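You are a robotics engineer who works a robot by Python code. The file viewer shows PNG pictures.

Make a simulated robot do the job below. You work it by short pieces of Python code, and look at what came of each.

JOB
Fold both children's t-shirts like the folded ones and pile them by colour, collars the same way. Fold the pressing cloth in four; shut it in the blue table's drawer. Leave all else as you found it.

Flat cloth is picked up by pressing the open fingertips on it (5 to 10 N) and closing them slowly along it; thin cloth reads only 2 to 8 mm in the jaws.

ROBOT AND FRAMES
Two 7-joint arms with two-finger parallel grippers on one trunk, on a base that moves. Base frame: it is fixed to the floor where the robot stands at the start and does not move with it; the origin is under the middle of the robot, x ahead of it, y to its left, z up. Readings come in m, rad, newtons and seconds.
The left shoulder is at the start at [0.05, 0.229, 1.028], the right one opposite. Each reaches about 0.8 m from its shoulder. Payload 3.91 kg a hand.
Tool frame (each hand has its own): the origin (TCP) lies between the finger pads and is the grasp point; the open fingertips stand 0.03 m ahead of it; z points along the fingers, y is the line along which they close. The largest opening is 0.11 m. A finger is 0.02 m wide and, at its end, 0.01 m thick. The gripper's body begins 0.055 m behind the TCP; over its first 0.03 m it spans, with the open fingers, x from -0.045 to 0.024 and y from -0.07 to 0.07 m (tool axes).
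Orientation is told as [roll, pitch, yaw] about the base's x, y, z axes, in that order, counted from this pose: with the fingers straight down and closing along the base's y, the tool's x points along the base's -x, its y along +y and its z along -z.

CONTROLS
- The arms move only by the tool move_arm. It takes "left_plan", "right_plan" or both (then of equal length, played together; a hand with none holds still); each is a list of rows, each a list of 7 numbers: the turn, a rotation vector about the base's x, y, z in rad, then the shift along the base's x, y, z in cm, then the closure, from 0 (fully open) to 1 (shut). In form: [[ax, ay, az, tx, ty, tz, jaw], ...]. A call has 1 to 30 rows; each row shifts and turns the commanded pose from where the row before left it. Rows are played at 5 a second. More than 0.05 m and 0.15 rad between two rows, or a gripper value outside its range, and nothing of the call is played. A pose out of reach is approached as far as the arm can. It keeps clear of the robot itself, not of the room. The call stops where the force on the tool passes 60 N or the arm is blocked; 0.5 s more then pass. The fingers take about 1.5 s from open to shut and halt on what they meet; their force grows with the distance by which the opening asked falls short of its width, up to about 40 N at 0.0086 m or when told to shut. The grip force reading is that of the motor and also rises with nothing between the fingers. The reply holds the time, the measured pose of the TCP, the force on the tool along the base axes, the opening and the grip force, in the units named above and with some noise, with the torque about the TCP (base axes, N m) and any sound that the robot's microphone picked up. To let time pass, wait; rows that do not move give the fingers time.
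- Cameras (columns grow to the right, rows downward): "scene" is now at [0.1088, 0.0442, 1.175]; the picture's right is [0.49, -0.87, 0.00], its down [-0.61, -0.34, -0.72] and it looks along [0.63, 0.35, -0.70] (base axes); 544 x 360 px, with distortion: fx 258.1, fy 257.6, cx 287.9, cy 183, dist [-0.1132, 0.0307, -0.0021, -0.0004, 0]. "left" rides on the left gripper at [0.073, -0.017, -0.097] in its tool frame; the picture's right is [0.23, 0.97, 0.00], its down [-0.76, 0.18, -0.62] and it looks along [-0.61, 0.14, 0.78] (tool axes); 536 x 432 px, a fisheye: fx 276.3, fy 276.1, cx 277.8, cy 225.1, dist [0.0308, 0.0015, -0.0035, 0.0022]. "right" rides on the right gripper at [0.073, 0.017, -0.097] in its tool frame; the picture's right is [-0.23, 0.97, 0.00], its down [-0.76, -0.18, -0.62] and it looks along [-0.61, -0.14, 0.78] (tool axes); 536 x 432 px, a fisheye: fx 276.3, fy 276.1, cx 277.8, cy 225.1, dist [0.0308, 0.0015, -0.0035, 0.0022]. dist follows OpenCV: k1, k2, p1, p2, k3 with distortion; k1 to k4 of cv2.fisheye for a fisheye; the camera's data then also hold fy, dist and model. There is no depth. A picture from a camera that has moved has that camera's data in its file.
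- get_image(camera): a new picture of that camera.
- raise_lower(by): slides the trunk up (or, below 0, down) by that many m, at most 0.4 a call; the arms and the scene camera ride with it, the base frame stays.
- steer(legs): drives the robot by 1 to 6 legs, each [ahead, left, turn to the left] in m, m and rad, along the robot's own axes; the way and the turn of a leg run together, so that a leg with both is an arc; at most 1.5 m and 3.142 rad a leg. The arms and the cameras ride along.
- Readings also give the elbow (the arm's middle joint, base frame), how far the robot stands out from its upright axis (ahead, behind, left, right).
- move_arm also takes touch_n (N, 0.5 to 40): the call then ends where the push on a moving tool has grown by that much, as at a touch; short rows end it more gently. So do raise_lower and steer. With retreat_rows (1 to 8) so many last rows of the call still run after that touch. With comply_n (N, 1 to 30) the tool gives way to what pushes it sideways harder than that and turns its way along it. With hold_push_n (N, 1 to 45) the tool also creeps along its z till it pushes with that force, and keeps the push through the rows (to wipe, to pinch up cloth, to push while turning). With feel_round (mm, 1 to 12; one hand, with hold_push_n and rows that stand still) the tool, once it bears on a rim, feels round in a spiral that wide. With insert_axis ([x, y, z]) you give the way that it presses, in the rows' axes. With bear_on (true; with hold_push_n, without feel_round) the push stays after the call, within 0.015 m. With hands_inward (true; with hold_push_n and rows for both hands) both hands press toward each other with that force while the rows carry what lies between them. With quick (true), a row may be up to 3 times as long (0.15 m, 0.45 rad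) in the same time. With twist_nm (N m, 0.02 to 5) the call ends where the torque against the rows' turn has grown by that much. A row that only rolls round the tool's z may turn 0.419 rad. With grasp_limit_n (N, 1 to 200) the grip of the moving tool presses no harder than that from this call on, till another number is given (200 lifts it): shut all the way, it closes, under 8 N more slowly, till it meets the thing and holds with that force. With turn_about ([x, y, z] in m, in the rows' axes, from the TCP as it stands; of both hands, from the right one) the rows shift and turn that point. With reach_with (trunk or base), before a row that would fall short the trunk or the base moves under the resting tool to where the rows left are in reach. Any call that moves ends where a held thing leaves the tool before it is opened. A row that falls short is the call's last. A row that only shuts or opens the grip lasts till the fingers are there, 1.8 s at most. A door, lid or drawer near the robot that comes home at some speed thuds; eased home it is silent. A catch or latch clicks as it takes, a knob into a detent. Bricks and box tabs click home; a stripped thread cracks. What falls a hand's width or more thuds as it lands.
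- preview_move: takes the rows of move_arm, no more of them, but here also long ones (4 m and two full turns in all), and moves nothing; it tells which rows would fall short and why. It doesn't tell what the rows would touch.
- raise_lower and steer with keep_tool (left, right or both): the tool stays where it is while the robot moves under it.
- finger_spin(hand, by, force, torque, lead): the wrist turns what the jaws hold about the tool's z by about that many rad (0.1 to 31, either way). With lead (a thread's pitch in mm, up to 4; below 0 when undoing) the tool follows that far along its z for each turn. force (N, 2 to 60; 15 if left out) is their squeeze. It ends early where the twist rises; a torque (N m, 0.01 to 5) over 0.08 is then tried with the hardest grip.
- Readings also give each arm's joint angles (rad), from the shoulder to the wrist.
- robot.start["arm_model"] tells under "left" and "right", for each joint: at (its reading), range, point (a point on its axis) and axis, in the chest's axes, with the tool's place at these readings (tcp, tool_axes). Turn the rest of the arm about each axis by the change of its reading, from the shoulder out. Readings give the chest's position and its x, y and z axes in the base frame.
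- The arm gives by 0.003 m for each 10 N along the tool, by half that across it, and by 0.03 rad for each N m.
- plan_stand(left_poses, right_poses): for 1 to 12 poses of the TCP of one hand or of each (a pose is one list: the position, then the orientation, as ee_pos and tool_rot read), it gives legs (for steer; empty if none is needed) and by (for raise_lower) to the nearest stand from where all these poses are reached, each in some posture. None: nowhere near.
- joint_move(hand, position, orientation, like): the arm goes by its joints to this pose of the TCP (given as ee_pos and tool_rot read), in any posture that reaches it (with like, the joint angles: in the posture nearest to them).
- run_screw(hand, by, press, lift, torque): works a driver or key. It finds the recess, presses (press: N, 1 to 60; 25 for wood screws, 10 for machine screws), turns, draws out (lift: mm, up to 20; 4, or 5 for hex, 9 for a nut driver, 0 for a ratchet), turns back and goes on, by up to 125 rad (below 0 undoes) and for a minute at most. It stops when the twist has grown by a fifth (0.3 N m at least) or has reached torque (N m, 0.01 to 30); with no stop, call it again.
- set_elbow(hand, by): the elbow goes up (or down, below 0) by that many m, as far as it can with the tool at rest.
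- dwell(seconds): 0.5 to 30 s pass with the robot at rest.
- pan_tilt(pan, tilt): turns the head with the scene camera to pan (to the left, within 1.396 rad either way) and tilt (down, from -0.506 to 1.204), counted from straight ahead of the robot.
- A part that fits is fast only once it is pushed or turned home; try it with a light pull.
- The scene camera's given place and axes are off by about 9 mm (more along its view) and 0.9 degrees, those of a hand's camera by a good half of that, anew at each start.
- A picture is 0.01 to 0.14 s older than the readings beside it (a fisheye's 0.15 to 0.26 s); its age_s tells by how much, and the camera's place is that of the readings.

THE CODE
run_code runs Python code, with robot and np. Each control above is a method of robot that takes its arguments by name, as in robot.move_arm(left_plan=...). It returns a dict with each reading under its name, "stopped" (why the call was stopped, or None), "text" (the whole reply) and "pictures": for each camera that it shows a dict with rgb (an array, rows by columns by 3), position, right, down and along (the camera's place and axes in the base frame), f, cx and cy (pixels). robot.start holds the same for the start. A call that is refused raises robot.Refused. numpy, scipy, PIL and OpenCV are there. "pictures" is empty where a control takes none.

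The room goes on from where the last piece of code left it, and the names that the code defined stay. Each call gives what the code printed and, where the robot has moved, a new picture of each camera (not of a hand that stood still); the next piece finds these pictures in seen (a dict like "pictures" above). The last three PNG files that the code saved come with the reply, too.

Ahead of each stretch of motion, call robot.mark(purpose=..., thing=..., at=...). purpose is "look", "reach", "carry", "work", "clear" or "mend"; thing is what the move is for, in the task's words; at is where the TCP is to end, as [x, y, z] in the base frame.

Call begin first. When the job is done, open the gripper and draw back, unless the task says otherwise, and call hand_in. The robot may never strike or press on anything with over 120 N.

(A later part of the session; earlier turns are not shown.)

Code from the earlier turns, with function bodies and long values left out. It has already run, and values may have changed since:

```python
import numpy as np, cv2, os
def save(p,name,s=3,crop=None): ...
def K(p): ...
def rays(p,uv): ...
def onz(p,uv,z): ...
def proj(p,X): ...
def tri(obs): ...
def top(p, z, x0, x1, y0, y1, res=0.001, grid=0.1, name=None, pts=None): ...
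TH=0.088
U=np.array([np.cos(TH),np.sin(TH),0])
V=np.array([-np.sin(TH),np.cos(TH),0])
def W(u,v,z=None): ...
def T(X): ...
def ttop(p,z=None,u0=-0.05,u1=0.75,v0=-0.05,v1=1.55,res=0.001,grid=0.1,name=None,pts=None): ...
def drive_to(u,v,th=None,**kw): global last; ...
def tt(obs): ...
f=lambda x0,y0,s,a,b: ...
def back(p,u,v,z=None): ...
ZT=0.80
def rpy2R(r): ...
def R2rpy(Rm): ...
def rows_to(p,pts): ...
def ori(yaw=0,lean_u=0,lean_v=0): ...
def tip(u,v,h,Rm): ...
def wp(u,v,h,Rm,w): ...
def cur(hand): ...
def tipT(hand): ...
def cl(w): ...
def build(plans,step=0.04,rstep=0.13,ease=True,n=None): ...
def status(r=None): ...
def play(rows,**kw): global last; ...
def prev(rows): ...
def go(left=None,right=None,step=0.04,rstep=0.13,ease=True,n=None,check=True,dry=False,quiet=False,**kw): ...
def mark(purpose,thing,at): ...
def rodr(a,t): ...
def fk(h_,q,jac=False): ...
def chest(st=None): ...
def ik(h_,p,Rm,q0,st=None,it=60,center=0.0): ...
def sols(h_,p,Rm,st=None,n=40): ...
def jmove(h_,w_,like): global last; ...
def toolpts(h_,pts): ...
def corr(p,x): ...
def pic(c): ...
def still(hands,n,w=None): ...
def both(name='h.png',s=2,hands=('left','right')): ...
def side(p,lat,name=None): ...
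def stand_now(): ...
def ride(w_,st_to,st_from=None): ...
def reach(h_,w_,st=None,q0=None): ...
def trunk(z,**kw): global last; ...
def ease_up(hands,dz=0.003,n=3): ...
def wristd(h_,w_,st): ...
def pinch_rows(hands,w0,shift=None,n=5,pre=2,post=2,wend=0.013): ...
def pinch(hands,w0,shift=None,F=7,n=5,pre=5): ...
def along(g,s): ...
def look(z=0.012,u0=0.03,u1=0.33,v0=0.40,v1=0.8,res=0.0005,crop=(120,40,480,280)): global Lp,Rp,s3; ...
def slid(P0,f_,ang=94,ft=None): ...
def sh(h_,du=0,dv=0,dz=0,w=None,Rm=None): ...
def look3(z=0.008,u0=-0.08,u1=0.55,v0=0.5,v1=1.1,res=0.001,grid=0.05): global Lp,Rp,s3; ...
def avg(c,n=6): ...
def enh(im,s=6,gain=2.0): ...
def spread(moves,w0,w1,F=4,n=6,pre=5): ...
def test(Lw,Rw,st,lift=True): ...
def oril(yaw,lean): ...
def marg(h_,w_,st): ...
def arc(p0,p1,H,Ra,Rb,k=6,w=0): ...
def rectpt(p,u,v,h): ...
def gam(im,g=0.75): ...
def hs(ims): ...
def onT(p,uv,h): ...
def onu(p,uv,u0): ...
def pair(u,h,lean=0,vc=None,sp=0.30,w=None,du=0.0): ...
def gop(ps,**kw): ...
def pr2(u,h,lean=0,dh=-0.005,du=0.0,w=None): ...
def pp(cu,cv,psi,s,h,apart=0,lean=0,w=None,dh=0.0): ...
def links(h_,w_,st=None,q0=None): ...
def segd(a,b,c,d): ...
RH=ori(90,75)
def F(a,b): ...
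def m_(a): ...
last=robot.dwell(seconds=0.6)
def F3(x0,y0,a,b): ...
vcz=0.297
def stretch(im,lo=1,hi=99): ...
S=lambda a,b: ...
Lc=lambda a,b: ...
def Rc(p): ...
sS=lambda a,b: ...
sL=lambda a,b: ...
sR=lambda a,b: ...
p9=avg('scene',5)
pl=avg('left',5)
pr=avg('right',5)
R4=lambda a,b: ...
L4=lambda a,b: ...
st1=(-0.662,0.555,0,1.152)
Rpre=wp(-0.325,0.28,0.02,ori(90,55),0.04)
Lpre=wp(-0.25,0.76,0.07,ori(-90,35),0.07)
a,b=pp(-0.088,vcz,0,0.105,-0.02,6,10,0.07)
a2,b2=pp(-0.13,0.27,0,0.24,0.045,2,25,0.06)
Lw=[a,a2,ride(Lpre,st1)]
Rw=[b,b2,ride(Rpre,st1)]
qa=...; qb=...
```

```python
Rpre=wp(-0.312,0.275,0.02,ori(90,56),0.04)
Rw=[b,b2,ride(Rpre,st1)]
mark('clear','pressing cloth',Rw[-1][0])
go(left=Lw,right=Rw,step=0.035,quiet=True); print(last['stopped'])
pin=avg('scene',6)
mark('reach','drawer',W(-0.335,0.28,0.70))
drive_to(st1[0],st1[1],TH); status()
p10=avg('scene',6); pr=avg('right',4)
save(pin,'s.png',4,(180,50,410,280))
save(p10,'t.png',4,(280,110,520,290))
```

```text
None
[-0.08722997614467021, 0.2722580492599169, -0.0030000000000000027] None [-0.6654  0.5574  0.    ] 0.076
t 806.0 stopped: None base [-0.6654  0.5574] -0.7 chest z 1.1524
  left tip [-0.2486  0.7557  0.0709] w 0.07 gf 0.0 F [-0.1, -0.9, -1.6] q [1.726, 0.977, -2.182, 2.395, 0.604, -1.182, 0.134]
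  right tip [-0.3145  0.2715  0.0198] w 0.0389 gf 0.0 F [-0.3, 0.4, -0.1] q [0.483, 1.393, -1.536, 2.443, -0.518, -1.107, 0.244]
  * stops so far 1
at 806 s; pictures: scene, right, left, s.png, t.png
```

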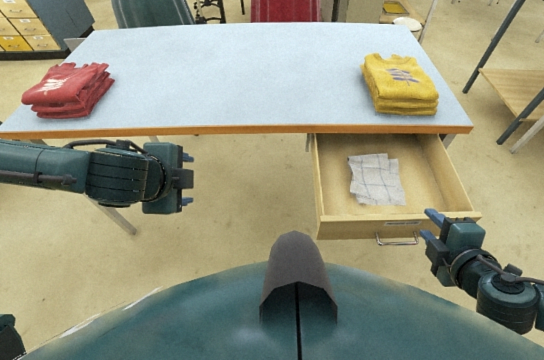

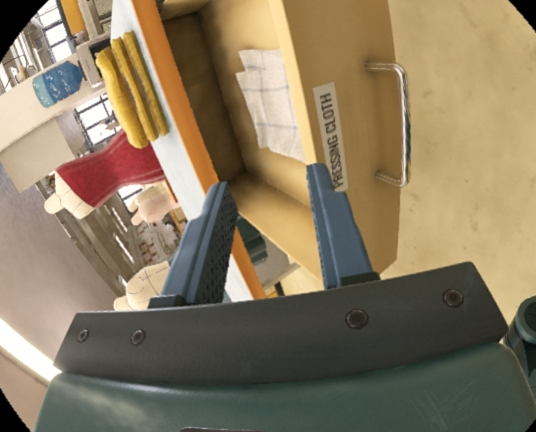

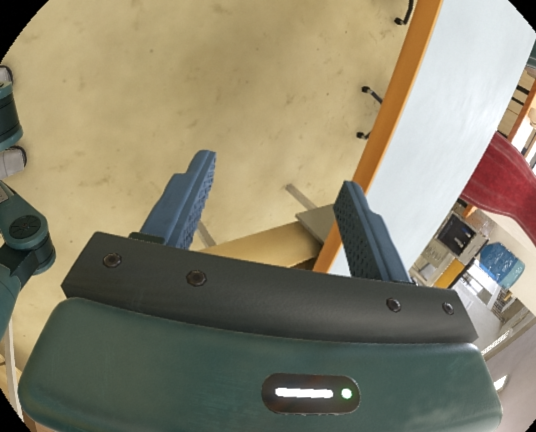

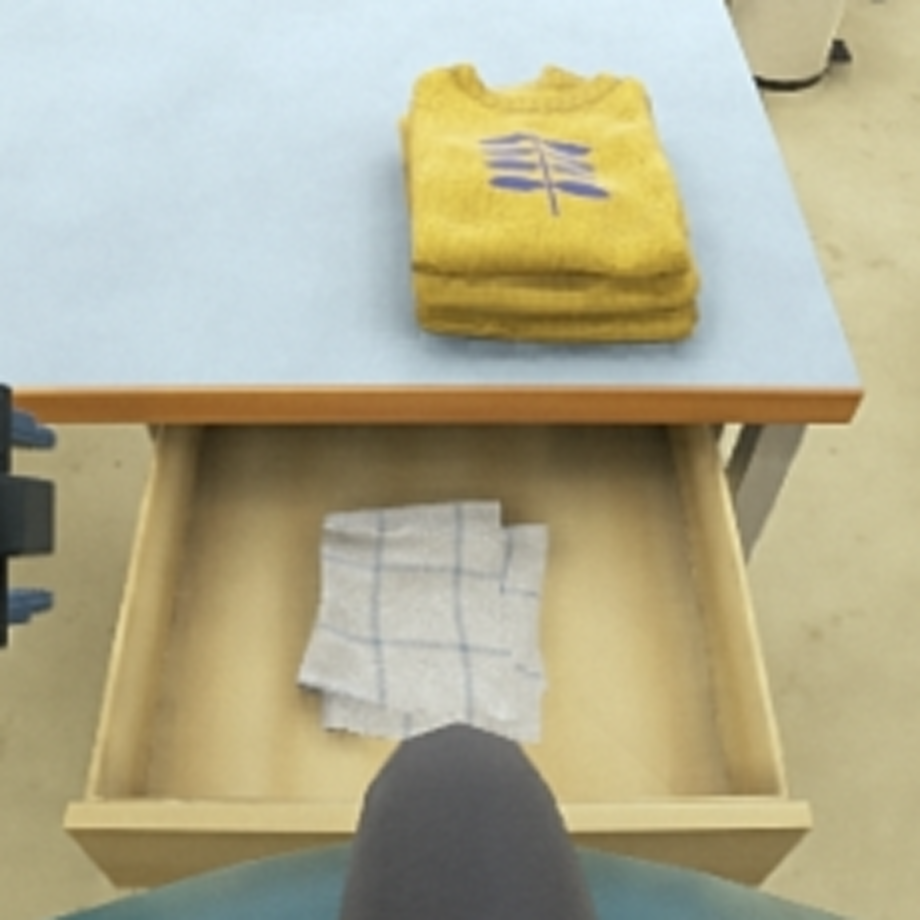

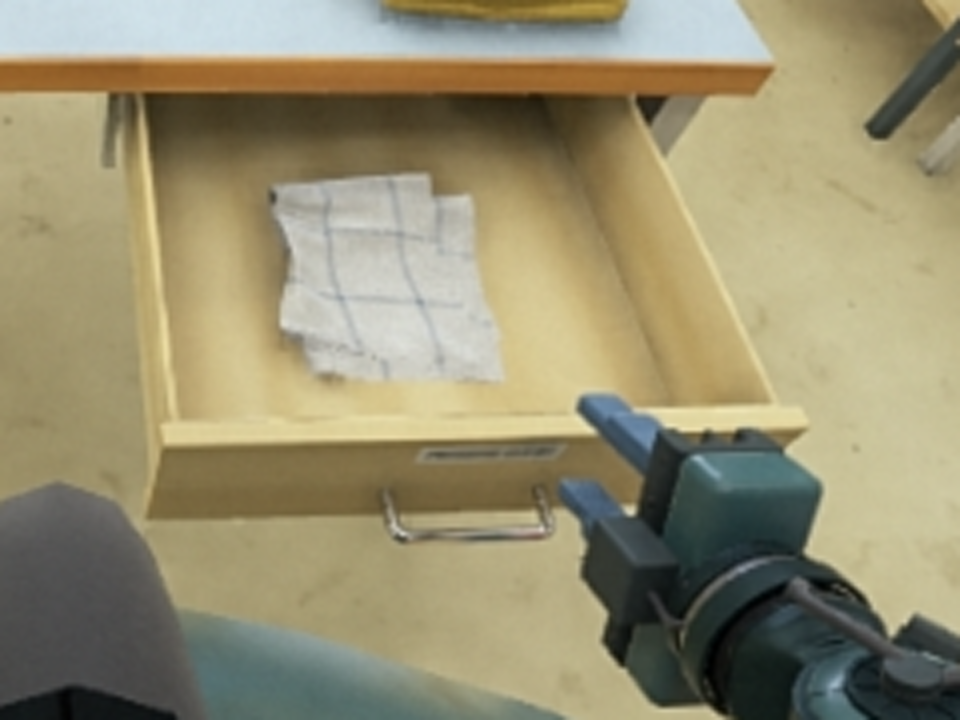

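```python
c1,e1=tt([(pr,(402,68)),(p10,(417.1,242.1))]); c2,e2=tt([(pr,(405,184)),(p10,(380.1,243.9))])
bar=(c1+c2)/2; print(c1,e1,c2,e2,bar)
assert abs(bar[0]+0.319)<0.012 and abs(bar[2]-0.697)<0.012
ub=(bar[0]-0.319)/2; hb=(bar[2]+0.697)/2-ZT; vb=float(bar[1])
mark('reach','drawer',tip(ub+0.015,vb,hb-0.004,RH))
go(right=[wp(ub-0.024,vb,-0.035,ori(90,66),0.04),wp(ub-0.025,vb,hb+0.010,RH,0.04),wp(ub+0.015,vb,hb-0.004,RH,0.036)],step=0.022,quiet=True)
play({'right_plan':[[0,0,0,0,0,0,1.0]]}); status()
if not last['stopped'] and last['right_grip_width']>0.004:
    mark('work','drawer',tip(-0.004,0.285,-0.107,RH))
    dirv=U+0.0155*V
    steps=[0.5,1.2,1.8]+[2]*10+[1.6,1.1,0.6]
    print(sum(steps))
    play({'right_plan':[[0,0,0,*map(float,dirv*s_),1.0] for s_ in steps]},comply_n=5); status()
    if not last['stopped']:
        play({'right_plan':[[0,0,0,*map(float,dirv*0.3),1.0] for i in range(15)]},touch_n=9,comply_n=5); status()
        print(last['text'][-600:])
```

```text
[-0.317   0.2339  0.7026] [0.0018 0.0018] [-0.3171  0.3276  0.7007] [0.0027 0.0027] [-0.3171  0.2807  0.7017]
t 808.9 stopped: None base [-0.6655  0.5577] -0.7 chest z 1.1519
  left tip [-0.2484  0.756   0.0708] w 0.07 gf 0.0 F [-0.1, -0.8, -1.4] q [1.728, 0.977, -2.182, 2.395, 0.606, -1.182, 0.133]
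  right tip [-0.3042  0.2812 -0.1076] w 0.0086 gf 39.9 F [-1.3, 1.5, -4.9] q [0.288, 0.974, -1.628, 1.777, -1.176, -1.241, 0.71]
  * left_mean force [-0.12, -0.85, -1.39]
  * right_mean force [-0.45, 0.95, -2.22]
  * right joints allow a turn about the tool's z of [2.269, -3.84]
  * stops so far 1
26.8
t 812.5 stopped: None base [-0.6655  0.5577] -0.7 chest z 1.1521
  left tip [-0.249   0.7561  0.0709] w 0.07 gf 0.1 F [-0.2, -0.9, -1.4] q [1.726, 0.977, -2.182, 2.395, 0.604, -1.182, 0.134]
  right tip [-0.034   0.2855 -0.107 ] w 0.0086 gf 40.3 F [-1.4, -3.4, 3.9] q [0.667, 0.583, -1.412, 1.056, -1.019, -0.644, 0.75]
  * right joints allow a turn about the tool's z of [2.443, -4.189]
  * stops so far 1
t 815.4 stopped: stopped in row 13 (right hand): the force on the tool changed by as much as was asked; the commanded pose now lies on the row's line, as far along as the tool got base [-0.6655  0.5577] -0.7 chest z 1.1522
  left tip [-0.2493  0.7564  0.071 ] w 0.07 gf 0.0 F [-0.4, -0.9, -1.3] q [1.726, 0.977, -2.182, 2.395, 0.604, -1.182, 0.134]
  right tip [-0.0045  0.286  -0.107 ] w 0.0086 gf 39.8 F [-5.7, -1.0, 3.0] q [0.714, 0.499, -1.403, 0.892, -1.079, -0.572, 0.829]
  * right joints allow a turn about the tool's z of [2.269, -4.189]
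  * heard thud
  * stops so far 1
  * stopped in row 13 (right hand) the force on the tool changed by as much as was asked; the commanded pose now lies on the row's line, as far along as the tool got
079, -0.572, 0.829]
right_elbow: [0.122, 0.252, 0.9409]
right joints allow a turn about the tool's z of: [2.269, -4.189]
trunk travel left (down, up): [-0.372, 0.131]
robot x, y, heading: [-0.1449, 0.5951, 0.076]
stands out: [0.66, 0.3, 0.54, 0.42]
chest position: [-0.1444, 0.5919, 1.1522]
chest axes: [[0.9966, 0.0819, 0.0009], [-0.0819, 0.9966, -0.0001], [-0.0009, 0.0, 1.0]]
head pan, tilt: [0.002, 0.949]
heard: thud
stops so far: 1
stopped in row 13 (right hand): the force on the tool changed by as much as was asked; the commanded pose now lies on the row's line, as far along as the tool got
at 815 s; pictures: scene, right
```

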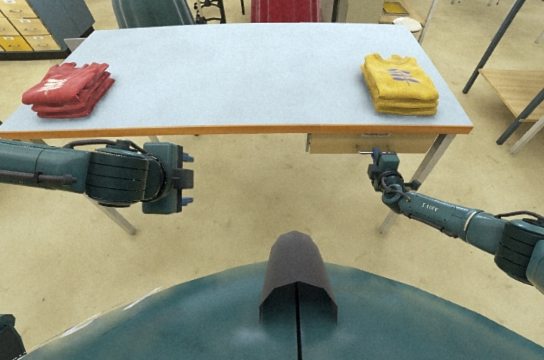

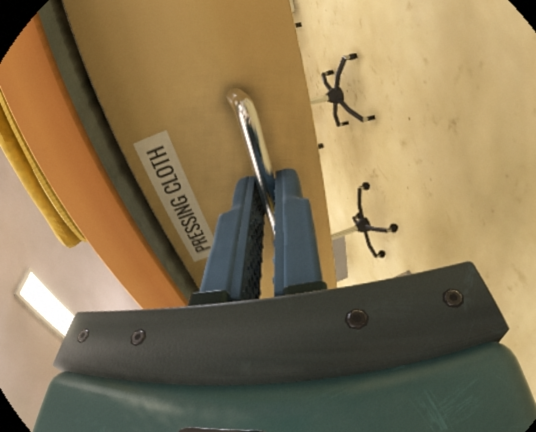

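```python
mark('clear','drawer',tip(-0.24,0.33,-0.02,ori(90,55)))
play({'right_plan':[[0,0,0,0,0,0,cl(0.036)]]})
go(right=[wp(-0.05,0.286,-0.097,RH,0.045),wp(-0.14,0.30,-0.065,ori(90,68),0.08),wp(-0.24,0.33,-0.02,ori(90,55),0.11)],
   left=[sh('left',w=0.08),sh('left',w=0.095),sh('left',w=0.11)],step=0.03)
pf=avg('scene',10); pr=avg('right',4)
save(pf,'s.png',3,(0,0,544,260))
save(pf,'a.png',8,(5,45,135,135))
save(pf,'b.png',6,(295,40,485,170))
print('handle',onu(pf,[[362,153],[391,153]],-0.019))
```

```text
t 820.1 stopped: None base [-0.6655  0.5577] -0.7 chest z 1.1528
  left tip [-0.2486  0.7563  0.0707] w 0.1085 gf 0.0 F [-0.2, -1.0, -1.3] q [1.726, 0.979, -2.182, 2.393, 0.604, -1.18, 0.133]
  right tip [-0.2391  0.3306 -0.021 ] w 0.11 gf 0.0 F [-0.3, 0.3, 0.1] q [0.585, 1.042, -1.47, 2.187, -0.312, -1.141, 0.075]
  * left joints allow a turn about the tool's z of [3.316, -4.538]
  * right joints allow a turn about the tool's z of [4.538, -3.665]
  * stops so far 1
handle [[-0.019  0.321 -0.105]
 [-0.019  0.229 -0.104]]
at 820 s; pictures: scene, right, left, s.png, a.png, b.png
```

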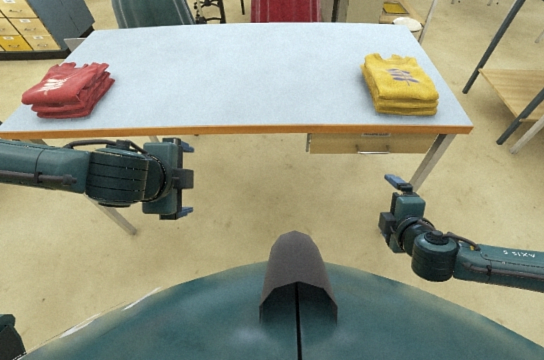

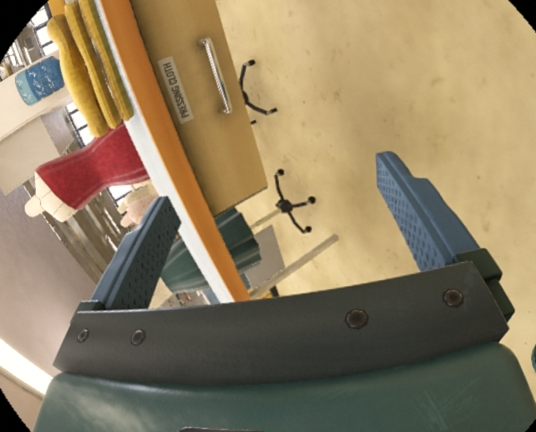

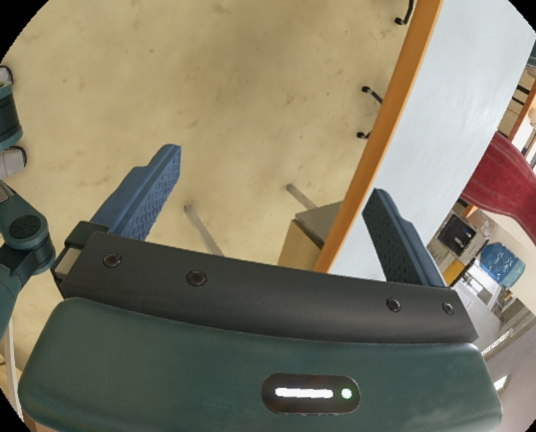

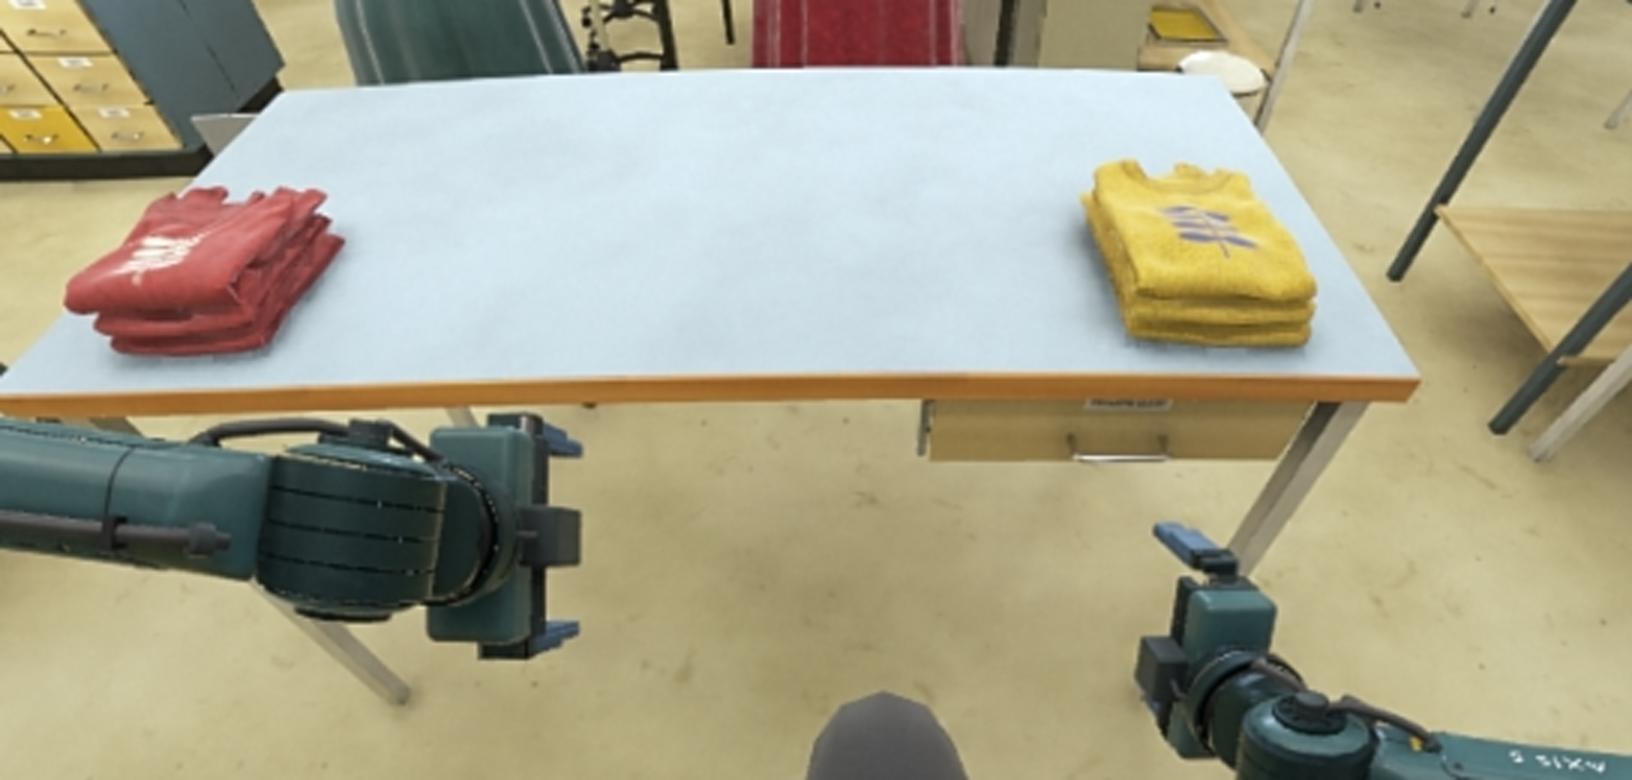

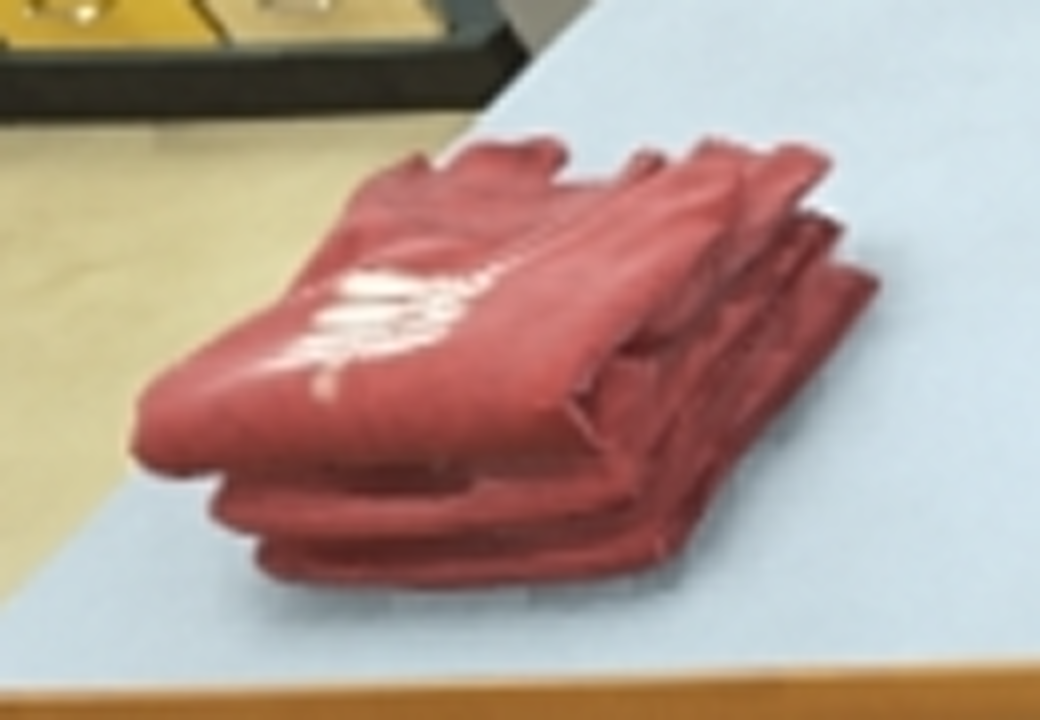

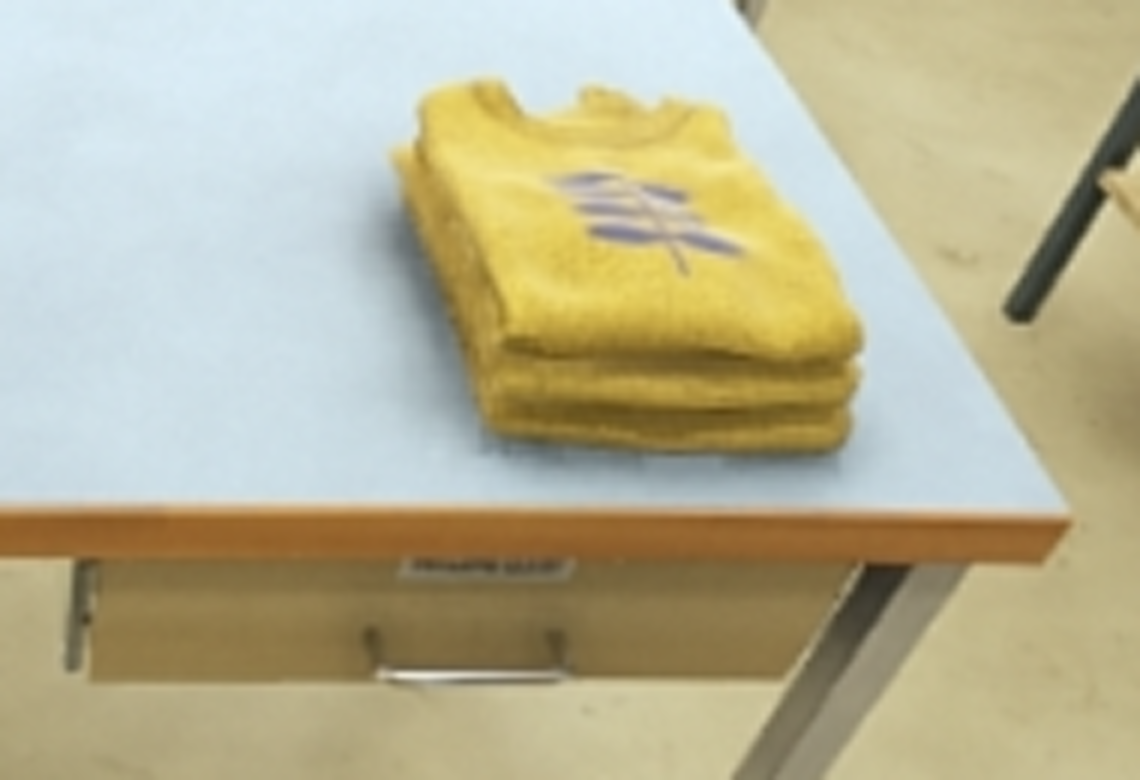

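Request:
hand_in()

```text
Handed in.
```

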